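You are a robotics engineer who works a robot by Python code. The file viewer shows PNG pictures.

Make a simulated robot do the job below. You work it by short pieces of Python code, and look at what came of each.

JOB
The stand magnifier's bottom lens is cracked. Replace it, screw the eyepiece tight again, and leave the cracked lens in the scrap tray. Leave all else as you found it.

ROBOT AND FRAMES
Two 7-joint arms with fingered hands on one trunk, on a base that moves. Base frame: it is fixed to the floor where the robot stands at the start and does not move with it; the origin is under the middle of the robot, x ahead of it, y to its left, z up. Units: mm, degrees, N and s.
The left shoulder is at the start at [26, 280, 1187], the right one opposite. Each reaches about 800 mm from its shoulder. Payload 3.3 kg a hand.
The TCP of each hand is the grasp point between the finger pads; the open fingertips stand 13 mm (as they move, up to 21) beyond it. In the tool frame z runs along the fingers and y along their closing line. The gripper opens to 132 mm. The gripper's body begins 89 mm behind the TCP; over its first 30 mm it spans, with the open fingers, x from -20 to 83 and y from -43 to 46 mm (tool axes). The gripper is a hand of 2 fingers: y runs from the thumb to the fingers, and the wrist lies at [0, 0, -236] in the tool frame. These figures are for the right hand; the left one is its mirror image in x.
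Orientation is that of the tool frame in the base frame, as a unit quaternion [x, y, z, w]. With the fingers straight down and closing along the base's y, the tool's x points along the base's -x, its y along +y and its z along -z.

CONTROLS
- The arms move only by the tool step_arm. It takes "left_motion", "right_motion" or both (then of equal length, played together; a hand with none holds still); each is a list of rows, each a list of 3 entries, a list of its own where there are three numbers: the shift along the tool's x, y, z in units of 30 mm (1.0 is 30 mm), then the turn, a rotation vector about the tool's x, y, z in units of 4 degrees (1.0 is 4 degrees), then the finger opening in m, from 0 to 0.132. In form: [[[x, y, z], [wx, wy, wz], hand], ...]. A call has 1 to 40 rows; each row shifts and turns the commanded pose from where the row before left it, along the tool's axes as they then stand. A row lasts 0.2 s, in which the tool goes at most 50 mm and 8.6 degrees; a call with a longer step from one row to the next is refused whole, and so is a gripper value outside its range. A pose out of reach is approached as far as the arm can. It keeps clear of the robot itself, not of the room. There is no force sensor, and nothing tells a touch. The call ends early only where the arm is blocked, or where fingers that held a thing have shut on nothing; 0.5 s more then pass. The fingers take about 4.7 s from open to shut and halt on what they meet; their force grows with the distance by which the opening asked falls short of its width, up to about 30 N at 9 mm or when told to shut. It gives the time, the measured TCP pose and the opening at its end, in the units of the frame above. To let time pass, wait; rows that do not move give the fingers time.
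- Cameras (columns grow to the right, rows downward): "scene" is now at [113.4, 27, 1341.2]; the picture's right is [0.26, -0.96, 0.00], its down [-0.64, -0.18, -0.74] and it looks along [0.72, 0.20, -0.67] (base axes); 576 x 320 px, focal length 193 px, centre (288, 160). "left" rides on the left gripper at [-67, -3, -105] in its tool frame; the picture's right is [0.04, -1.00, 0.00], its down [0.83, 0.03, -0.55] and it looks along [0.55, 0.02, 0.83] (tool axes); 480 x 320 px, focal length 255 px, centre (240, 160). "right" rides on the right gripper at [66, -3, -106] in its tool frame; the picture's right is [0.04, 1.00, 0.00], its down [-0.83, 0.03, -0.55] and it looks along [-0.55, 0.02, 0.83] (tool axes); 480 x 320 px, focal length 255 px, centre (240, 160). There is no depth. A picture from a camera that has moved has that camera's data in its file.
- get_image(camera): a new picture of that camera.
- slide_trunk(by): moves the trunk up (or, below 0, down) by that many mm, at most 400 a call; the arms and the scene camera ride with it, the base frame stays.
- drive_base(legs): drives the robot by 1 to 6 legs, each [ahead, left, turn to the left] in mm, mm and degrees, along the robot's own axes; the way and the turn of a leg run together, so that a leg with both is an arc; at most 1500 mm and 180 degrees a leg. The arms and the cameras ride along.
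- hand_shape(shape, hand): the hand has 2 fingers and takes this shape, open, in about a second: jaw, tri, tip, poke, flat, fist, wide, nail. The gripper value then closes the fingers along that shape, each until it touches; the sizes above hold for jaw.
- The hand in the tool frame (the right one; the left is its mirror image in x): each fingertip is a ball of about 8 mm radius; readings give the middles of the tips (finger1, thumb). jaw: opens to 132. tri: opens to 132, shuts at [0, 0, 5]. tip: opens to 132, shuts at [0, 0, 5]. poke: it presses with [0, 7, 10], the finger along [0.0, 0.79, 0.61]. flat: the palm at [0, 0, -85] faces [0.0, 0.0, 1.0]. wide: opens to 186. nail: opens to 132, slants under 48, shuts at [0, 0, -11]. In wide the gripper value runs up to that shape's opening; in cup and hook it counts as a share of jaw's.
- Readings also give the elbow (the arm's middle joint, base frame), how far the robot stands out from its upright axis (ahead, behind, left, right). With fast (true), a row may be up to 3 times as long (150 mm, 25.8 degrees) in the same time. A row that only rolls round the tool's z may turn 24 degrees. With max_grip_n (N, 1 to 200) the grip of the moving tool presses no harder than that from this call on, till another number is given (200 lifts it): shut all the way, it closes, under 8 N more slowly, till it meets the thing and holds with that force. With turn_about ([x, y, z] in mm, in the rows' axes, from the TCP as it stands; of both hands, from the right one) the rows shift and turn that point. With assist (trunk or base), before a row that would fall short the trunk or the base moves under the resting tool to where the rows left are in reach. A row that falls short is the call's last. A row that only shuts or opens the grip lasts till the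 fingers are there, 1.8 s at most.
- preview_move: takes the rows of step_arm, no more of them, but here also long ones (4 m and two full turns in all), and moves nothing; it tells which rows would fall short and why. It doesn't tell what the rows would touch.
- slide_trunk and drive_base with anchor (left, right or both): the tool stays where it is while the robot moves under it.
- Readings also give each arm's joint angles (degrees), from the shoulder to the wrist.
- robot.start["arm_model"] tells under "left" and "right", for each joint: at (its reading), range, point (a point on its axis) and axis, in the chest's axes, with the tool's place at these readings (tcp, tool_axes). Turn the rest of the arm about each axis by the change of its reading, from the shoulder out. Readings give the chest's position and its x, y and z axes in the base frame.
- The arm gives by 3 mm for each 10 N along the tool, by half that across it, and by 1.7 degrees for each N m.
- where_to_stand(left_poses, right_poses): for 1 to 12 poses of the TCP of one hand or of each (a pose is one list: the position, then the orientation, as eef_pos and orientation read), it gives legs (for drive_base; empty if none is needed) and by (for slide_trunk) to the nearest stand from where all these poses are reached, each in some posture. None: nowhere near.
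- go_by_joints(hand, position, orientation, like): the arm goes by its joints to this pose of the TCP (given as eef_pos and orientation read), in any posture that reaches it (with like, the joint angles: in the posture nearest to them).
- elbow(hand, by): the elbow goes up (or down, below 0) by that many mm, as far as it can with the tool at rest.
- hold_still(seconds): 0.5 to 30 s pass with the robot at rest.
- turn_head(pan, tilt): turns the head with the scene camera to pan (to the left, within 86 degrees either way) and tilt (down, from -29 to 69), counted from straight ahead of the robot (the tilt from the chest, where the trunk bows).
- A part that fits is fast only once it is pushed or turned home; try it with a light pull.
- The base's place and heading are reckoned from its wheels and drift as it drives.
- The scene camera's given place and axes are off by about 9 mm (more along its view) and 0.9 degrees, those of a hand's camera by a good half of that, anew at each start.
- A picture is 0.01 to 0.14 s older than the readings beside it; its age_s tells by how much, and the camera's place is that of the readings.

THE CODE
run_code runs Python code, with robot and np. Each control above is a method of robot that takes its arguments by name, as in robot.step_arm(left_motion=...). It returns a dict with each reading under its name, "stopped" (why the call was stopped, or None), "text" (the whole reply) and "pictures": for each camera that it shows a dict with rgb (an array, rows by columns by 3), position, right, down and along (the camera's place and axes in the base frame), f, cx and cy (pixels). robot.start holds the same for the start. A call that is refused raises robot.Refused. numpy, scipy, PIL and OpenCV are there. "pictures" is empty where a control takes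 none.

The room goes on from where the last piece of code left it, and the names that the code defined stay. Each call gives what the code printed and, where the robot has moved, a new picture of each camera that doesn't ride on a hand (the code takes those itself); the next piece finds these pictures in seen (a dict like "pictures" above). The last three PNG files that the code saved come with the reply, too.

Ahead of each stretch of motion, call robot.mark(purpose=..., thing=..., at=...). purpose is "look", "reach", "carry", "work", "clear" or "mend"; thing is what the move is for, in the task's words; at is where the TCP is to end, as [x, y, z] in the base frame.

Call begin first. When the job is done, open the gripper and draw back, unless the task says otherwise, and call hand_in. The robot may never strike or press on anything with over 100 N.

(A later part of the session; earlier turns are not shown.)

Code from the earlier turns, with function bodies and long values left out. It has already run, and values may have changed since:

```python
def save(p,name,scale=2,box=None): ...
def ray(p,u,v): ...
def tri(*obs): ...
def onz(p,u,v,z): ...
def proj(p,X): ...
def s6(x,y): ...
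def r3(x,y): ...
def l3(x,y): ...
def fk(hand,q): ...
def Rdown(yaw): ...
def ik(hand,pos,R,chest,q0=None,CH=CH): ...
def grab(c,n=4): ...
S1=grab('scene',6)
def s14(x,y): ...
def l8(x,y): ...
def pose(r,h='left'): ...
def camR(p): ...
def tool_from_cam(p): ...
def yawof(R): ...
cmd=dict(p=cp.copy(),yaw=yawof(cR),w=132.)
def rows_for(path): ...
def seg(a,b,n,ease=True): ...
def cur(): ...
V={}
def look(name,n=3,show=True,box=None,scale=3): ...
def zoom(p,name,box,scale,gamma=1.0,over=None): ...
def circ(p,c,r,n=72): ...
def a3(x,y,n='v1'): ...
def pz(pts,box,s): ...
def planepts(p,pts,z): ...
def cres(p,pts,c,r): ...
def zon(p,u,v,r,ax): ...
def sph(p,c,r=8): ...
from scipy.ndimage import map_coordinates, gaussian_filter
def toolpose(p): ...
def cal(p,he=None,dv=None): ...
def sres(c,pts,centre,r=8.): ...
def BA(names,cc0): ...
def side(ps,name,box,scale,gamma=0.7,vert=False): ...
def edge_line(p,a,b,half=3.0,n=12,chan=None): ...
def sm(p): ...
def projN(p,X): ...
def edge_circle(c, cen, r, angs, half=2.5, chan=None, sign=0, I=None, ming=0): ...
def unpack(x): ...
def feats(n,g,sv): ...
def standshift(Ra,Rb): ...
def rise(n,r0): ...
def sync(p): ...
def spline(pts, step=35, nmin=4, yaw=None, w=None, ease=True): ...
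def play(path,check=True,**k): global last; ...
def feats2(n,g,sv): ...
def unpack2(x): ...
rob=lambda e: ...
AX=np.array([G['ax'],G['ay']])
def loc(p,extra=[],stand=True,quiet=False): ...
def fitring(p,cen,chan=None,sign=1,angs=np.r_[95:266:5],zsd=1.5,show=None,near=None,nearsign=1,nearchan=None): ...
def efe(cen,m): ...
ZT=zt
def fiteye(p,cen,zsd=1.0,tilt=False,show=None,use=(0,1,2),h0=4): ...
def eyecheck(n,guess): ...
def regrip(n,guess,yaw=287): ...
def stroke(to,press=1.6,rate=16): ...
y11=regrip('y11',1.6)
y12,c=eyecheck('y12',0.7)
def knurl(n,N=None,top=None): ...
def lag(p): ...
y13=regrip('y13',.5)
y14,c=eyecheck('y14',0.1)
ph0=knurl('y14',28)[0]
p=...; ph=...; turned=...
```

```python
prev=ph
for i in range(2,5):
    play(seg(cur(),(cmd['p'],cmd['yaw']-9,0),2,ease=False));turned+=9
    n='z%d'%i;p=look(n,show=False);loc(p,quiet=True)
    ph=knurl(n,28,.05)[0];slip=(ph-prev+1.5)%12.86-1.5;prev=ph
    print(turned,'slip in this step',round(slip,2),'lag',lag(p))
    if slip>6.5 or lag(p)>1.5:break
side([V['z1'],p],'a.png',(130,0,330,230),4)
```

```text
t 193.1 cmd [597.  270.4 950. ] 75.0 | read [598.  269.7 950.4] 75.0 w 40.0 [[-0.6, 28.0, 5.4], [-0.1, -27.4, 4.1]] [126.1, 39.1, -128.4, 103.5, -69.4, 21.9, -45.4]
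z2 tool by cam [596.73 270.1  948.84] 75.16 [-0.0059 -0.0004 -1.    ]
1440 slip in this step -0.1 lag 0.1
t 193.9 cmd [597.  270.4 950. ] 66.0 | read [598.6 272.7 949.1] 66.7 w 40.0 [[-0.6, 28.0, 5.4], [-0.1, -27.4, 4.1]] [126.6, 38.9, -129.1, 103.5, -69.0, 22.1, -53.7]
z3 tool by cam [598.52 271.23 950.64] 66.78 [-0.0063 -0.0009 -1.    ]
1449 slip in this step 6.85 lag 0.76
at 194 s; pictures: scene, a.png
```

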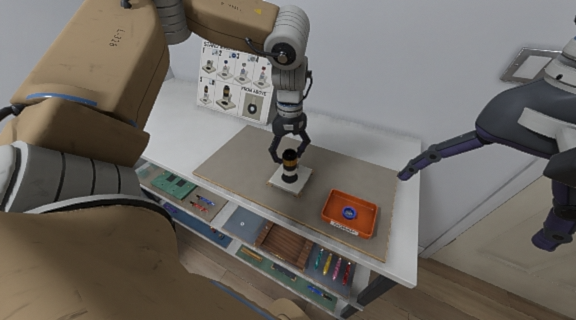

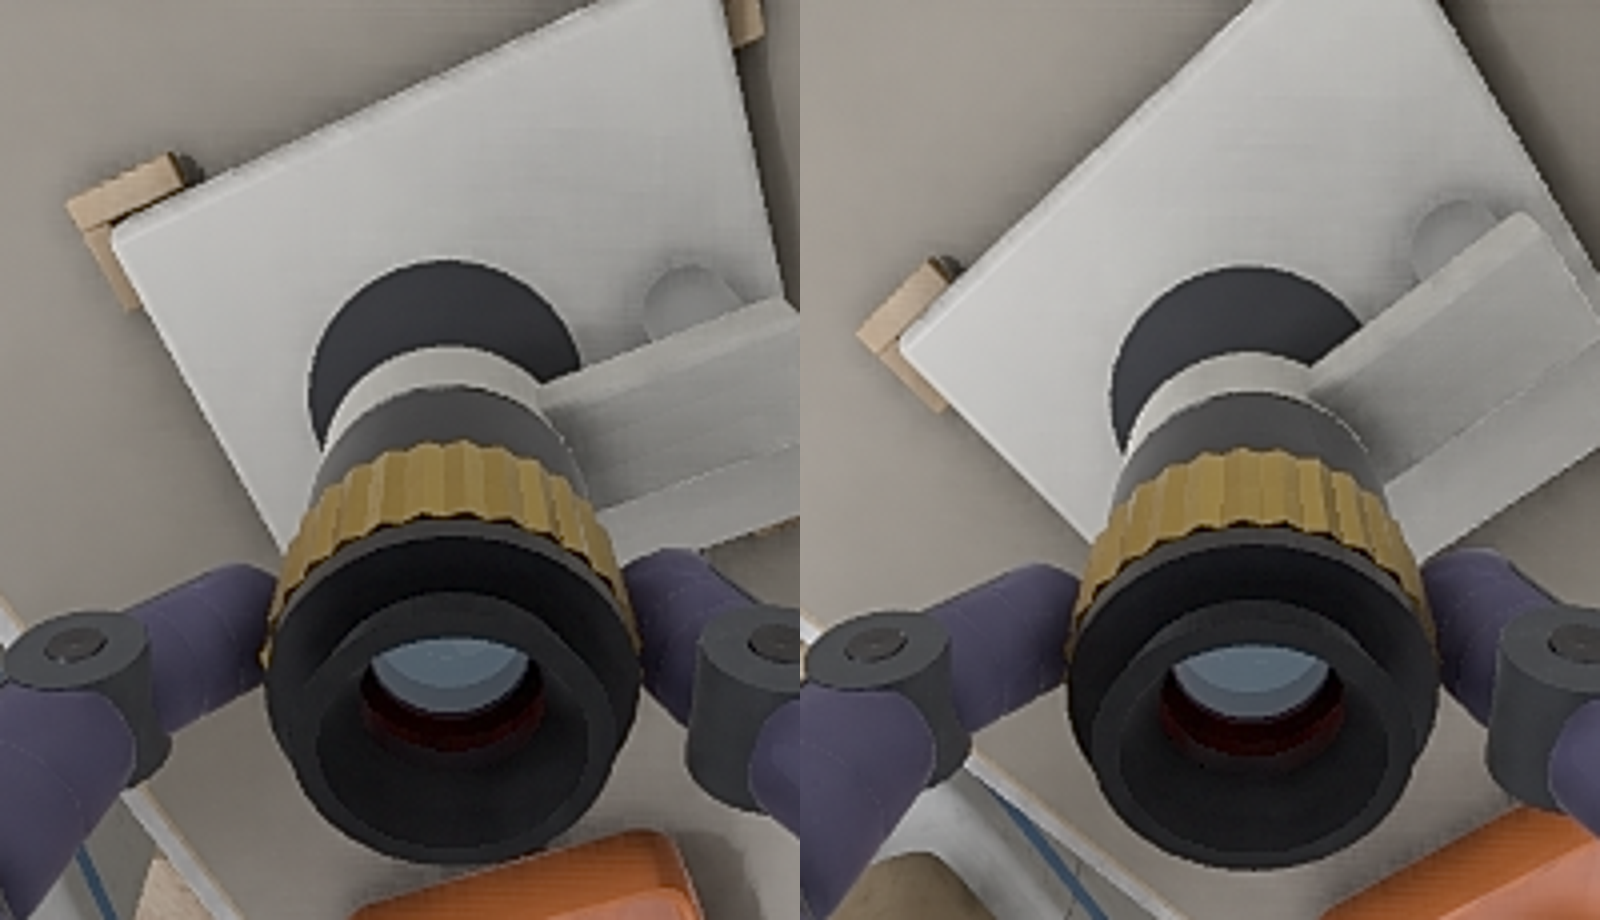

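```python
play(seg(cur(),(cmd['p'],cmd['yaw']-6,0),2,ease=False));turned+=6
p=look('z4',show=False);loc(p,quiet=True)
ph=knurl('z4',28,.05)[0];print('slip',(ph-prev+1.5)%12.86-1.5,'lag',lag(p));prev=ph
T,_=fiteye(p,np.r_[AX,ZT],zsd=2,h0=2,use=(0,1));print('rise',T[2]-ZT)
side([V['z3'],p],'a.png',(130,0,330,230),4)
```

```text
t 194.6 cmd [597.  270.4 950. ] 60.0 | read [597.6 273.1 950.9] 61.3 w 40.0 [[-0.6, 28.0, 5.4], [-0.1, -27.4, 4.1]] [126.9, 38.8, -129.5, 103.6, -68.8, 22.1, -58.9]
z4 tool by cam [598.81 271.32 950.47] 61.41 [-0.0029  0.004  -1.    ]
slip 5.34 lag 1.37
eye top [597.   270.32 971.23] bottom [597.   270.32 915.73] tilt [0. 0.] top in tool [  2.39  -0.06 -20.65] [21, 21]
rise 0.5112609355250015
at 195 s; pictures: scene, a.png
```

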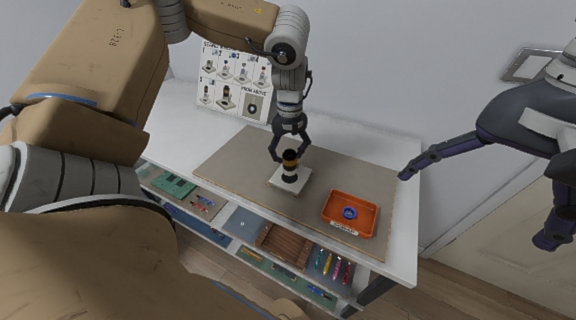

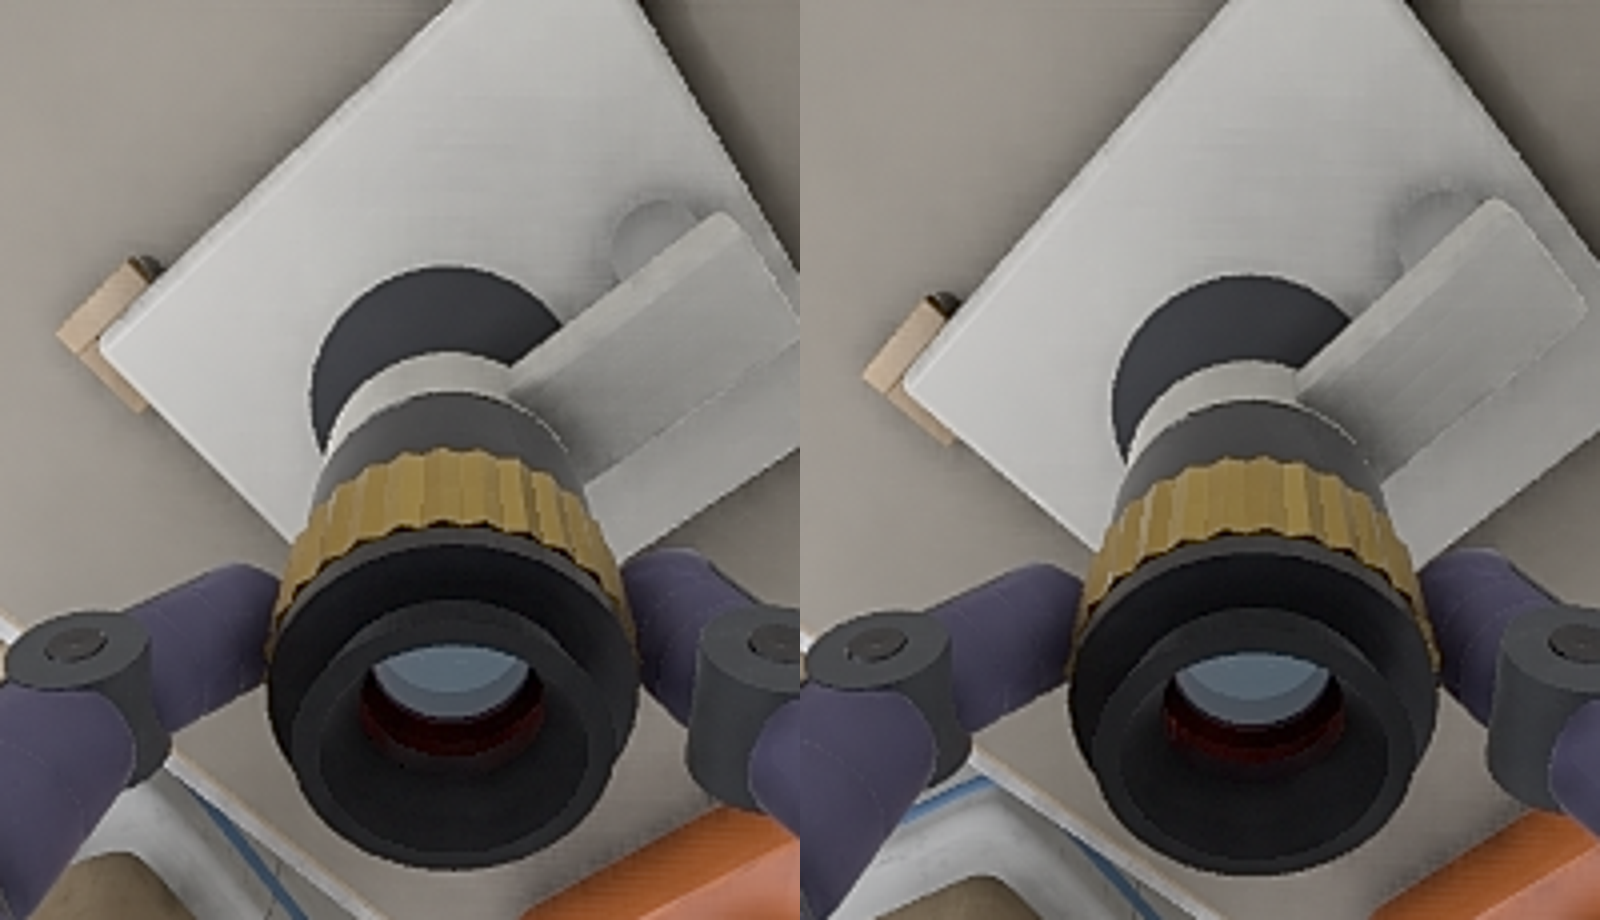

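```python
robot.mark(purpose='clear',thing='eyepiece',at=[590,280,1085])
play([(cmd['p'].copy(),cmd['yaw'],62)])
f0=look('f0',show=False);loc(f0);sync(f0)
T,_=fiteye(f0,np.r_[AX,ZT],zsd=2,h0=2);print('rise',T[2]-ZT)
p0=cmd['p']
play(spline([[p0[0],p0[1],1005],[590,280,1085]],step=30,w=110))
f1=look('f1')
S5=grab('scene',5)
side([S1,S5],'a.png',(225,135,385,245),6,0.9,vert=True)
u,v=proj(cal(f1),[*AX,950]).astype(int);zoom(f1,'b.png',(u-50,max(v-55,0),u+50,v+45),9,.7)
```

```text
t 195.7 cmd [597.  270.4 950. ] 60.0 | read [596.6 270.5 952.1] 59.7 w 62.2 [[0.1, 39.4, 5.2], [-0.6, -39.4, 4.4]] [127.1, 38.7, -129.5, 103.7, -68.6, 22.5, -60.4]
f0 tool by cam [596.5  270.34 952.63] 59.68 [-0.0047  0.0007 -1.    ]
loc [596.1  269.52 952.55] dv [-0.45 -0.9   0.19 -0.04  0.02 -0.  ] [27, 16] tool z [-0.004  -0.0001 -1.    ]
sync by [-0.9 -0.9  2.5]
eye top [597.21 270.57 971.34] bottom [597.21 270.57 915.83] tilt [0. 0.] top in tool [ -1.43  -0.37 -18.79] [21, 21, 21]
rise 0.6158474985508064
t 197.3 cmd [ 590.  280. 1085.] 60.0 | read [ 593.7  279.5 1084.5] 59.6 w 108.1 [[-0.2, 63.7, 4.8], [0.3, -64.4, 4.8]] [147.0, 32.1, -135.5, 94.9, -77.1, 43.3, -71.0]
f1 tool by cam [ 592.95  278.82 1084.62] 59.79 [-0.0005 -0.0036 -1.    ]
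at 197 s; pictures: scene, f1.png, a.png, b.png
```

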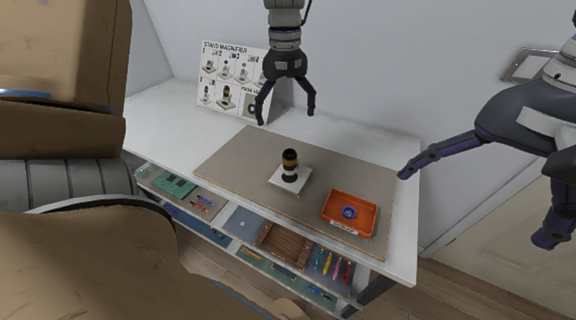

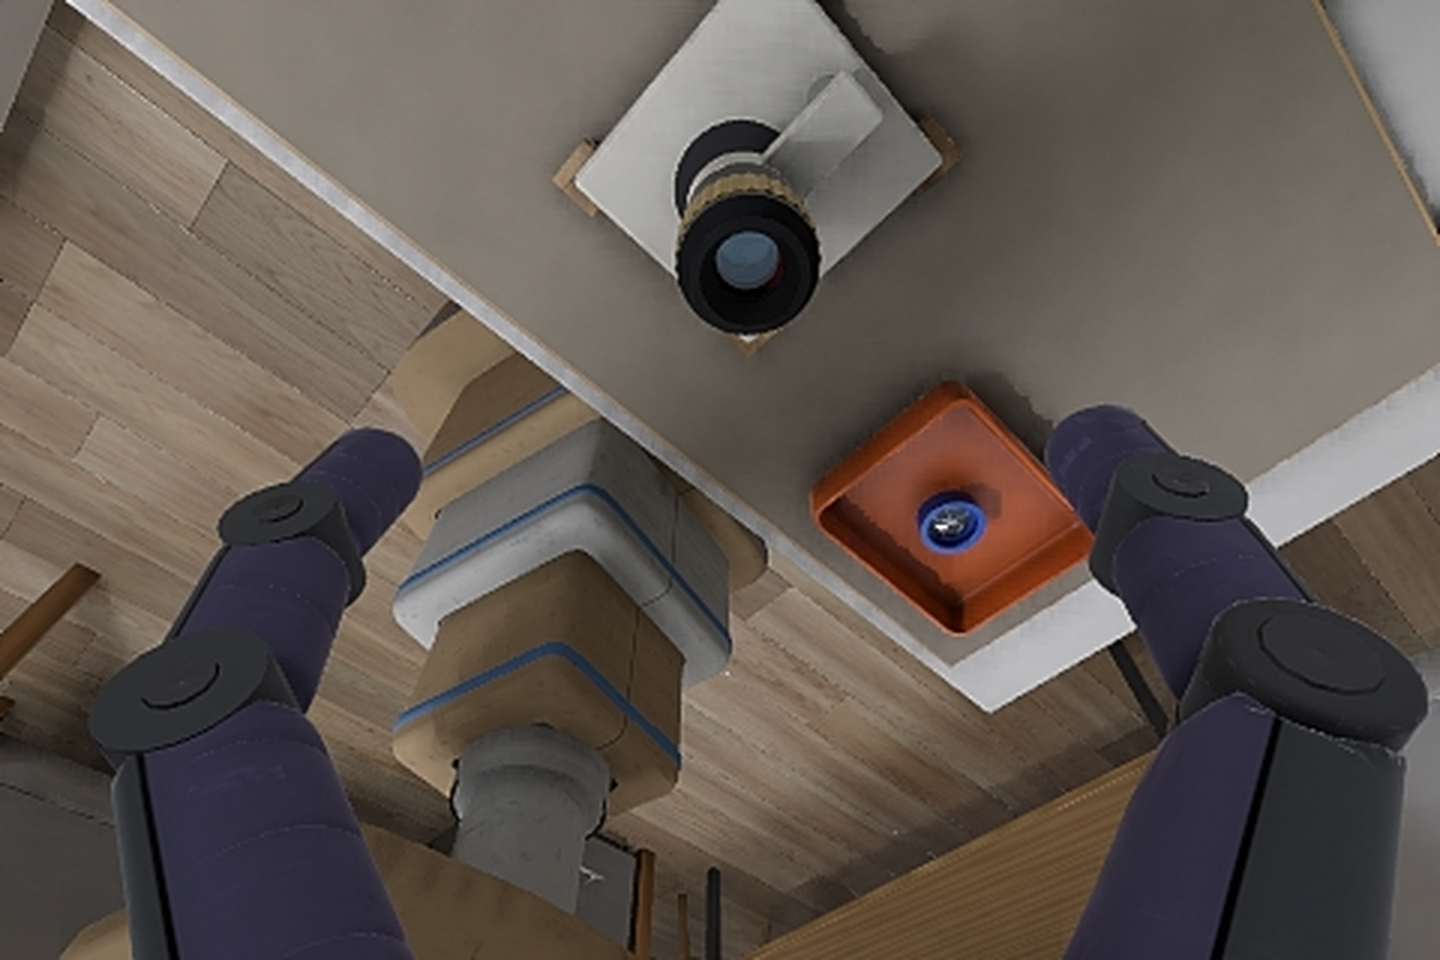

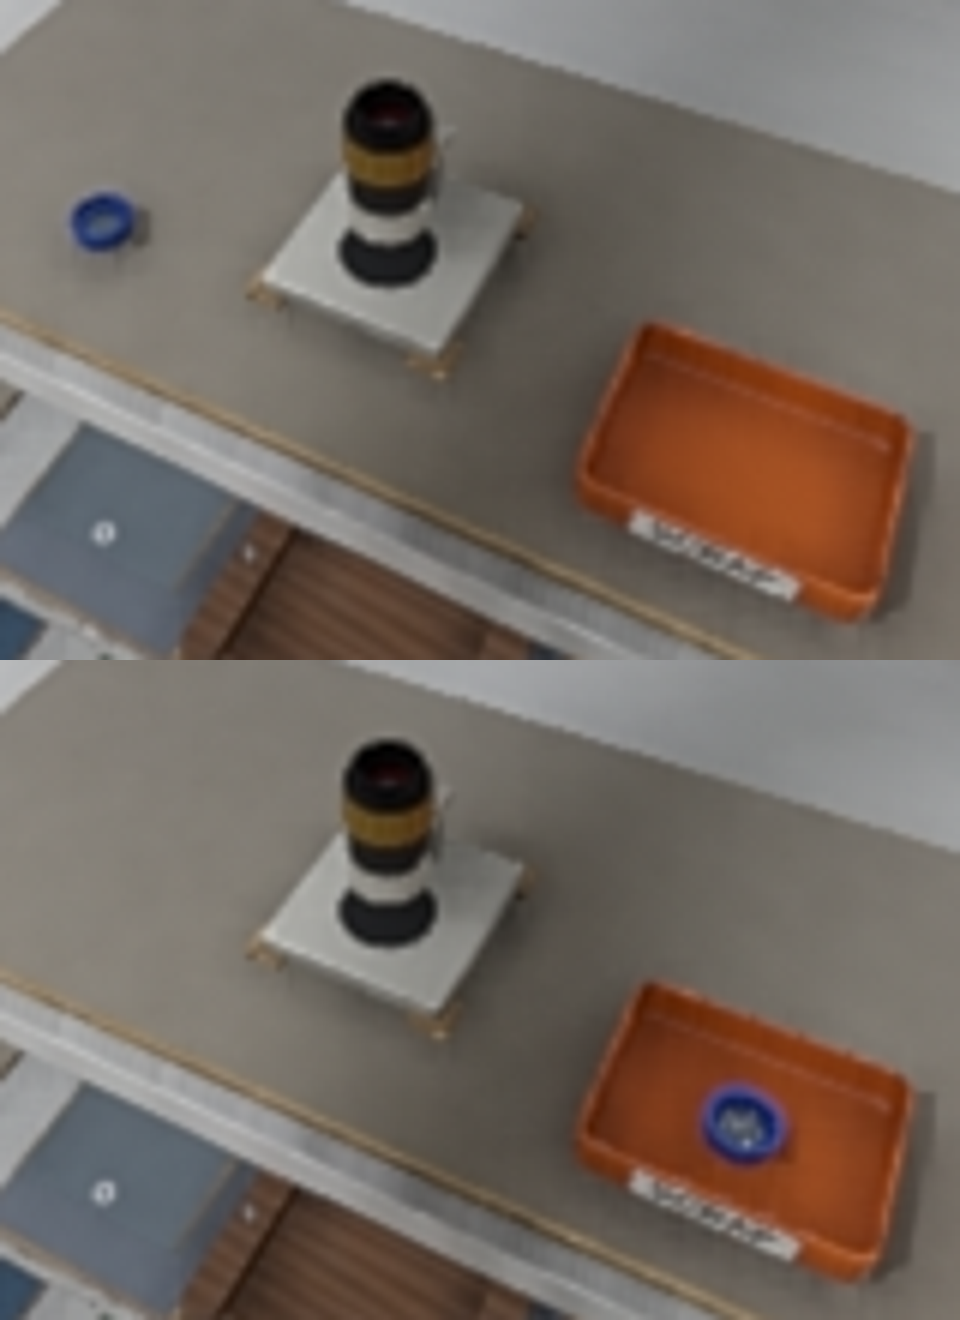

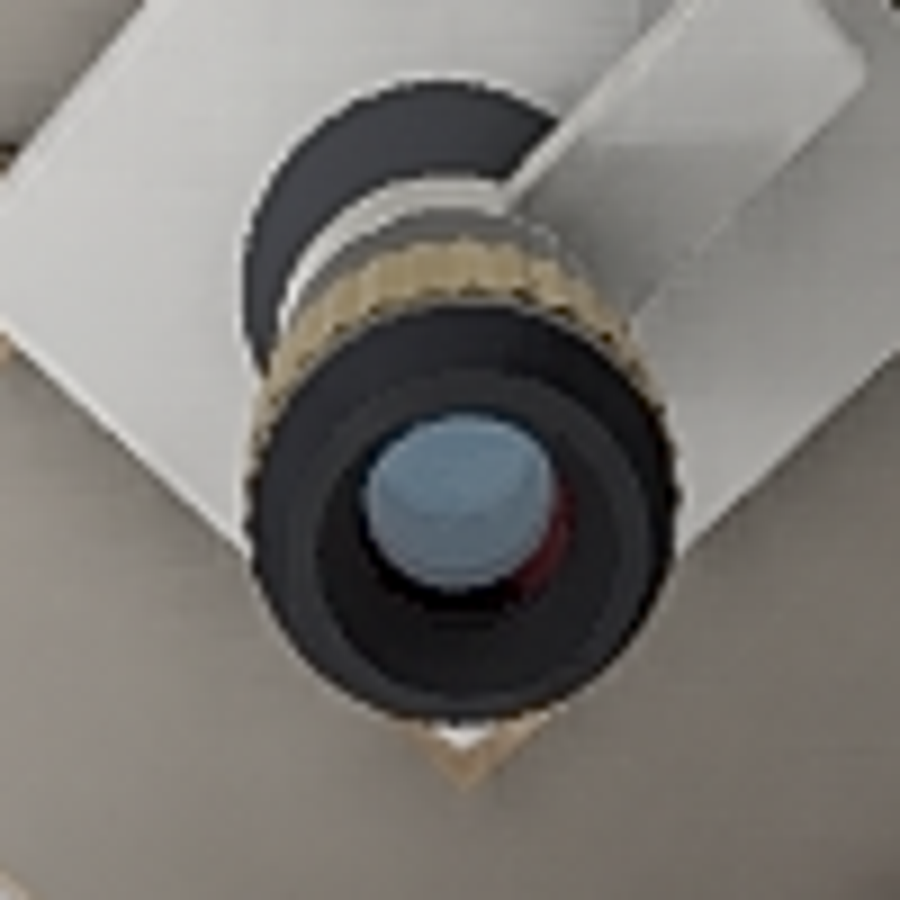

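Request:
hand_in()

```text
Handed in.
```

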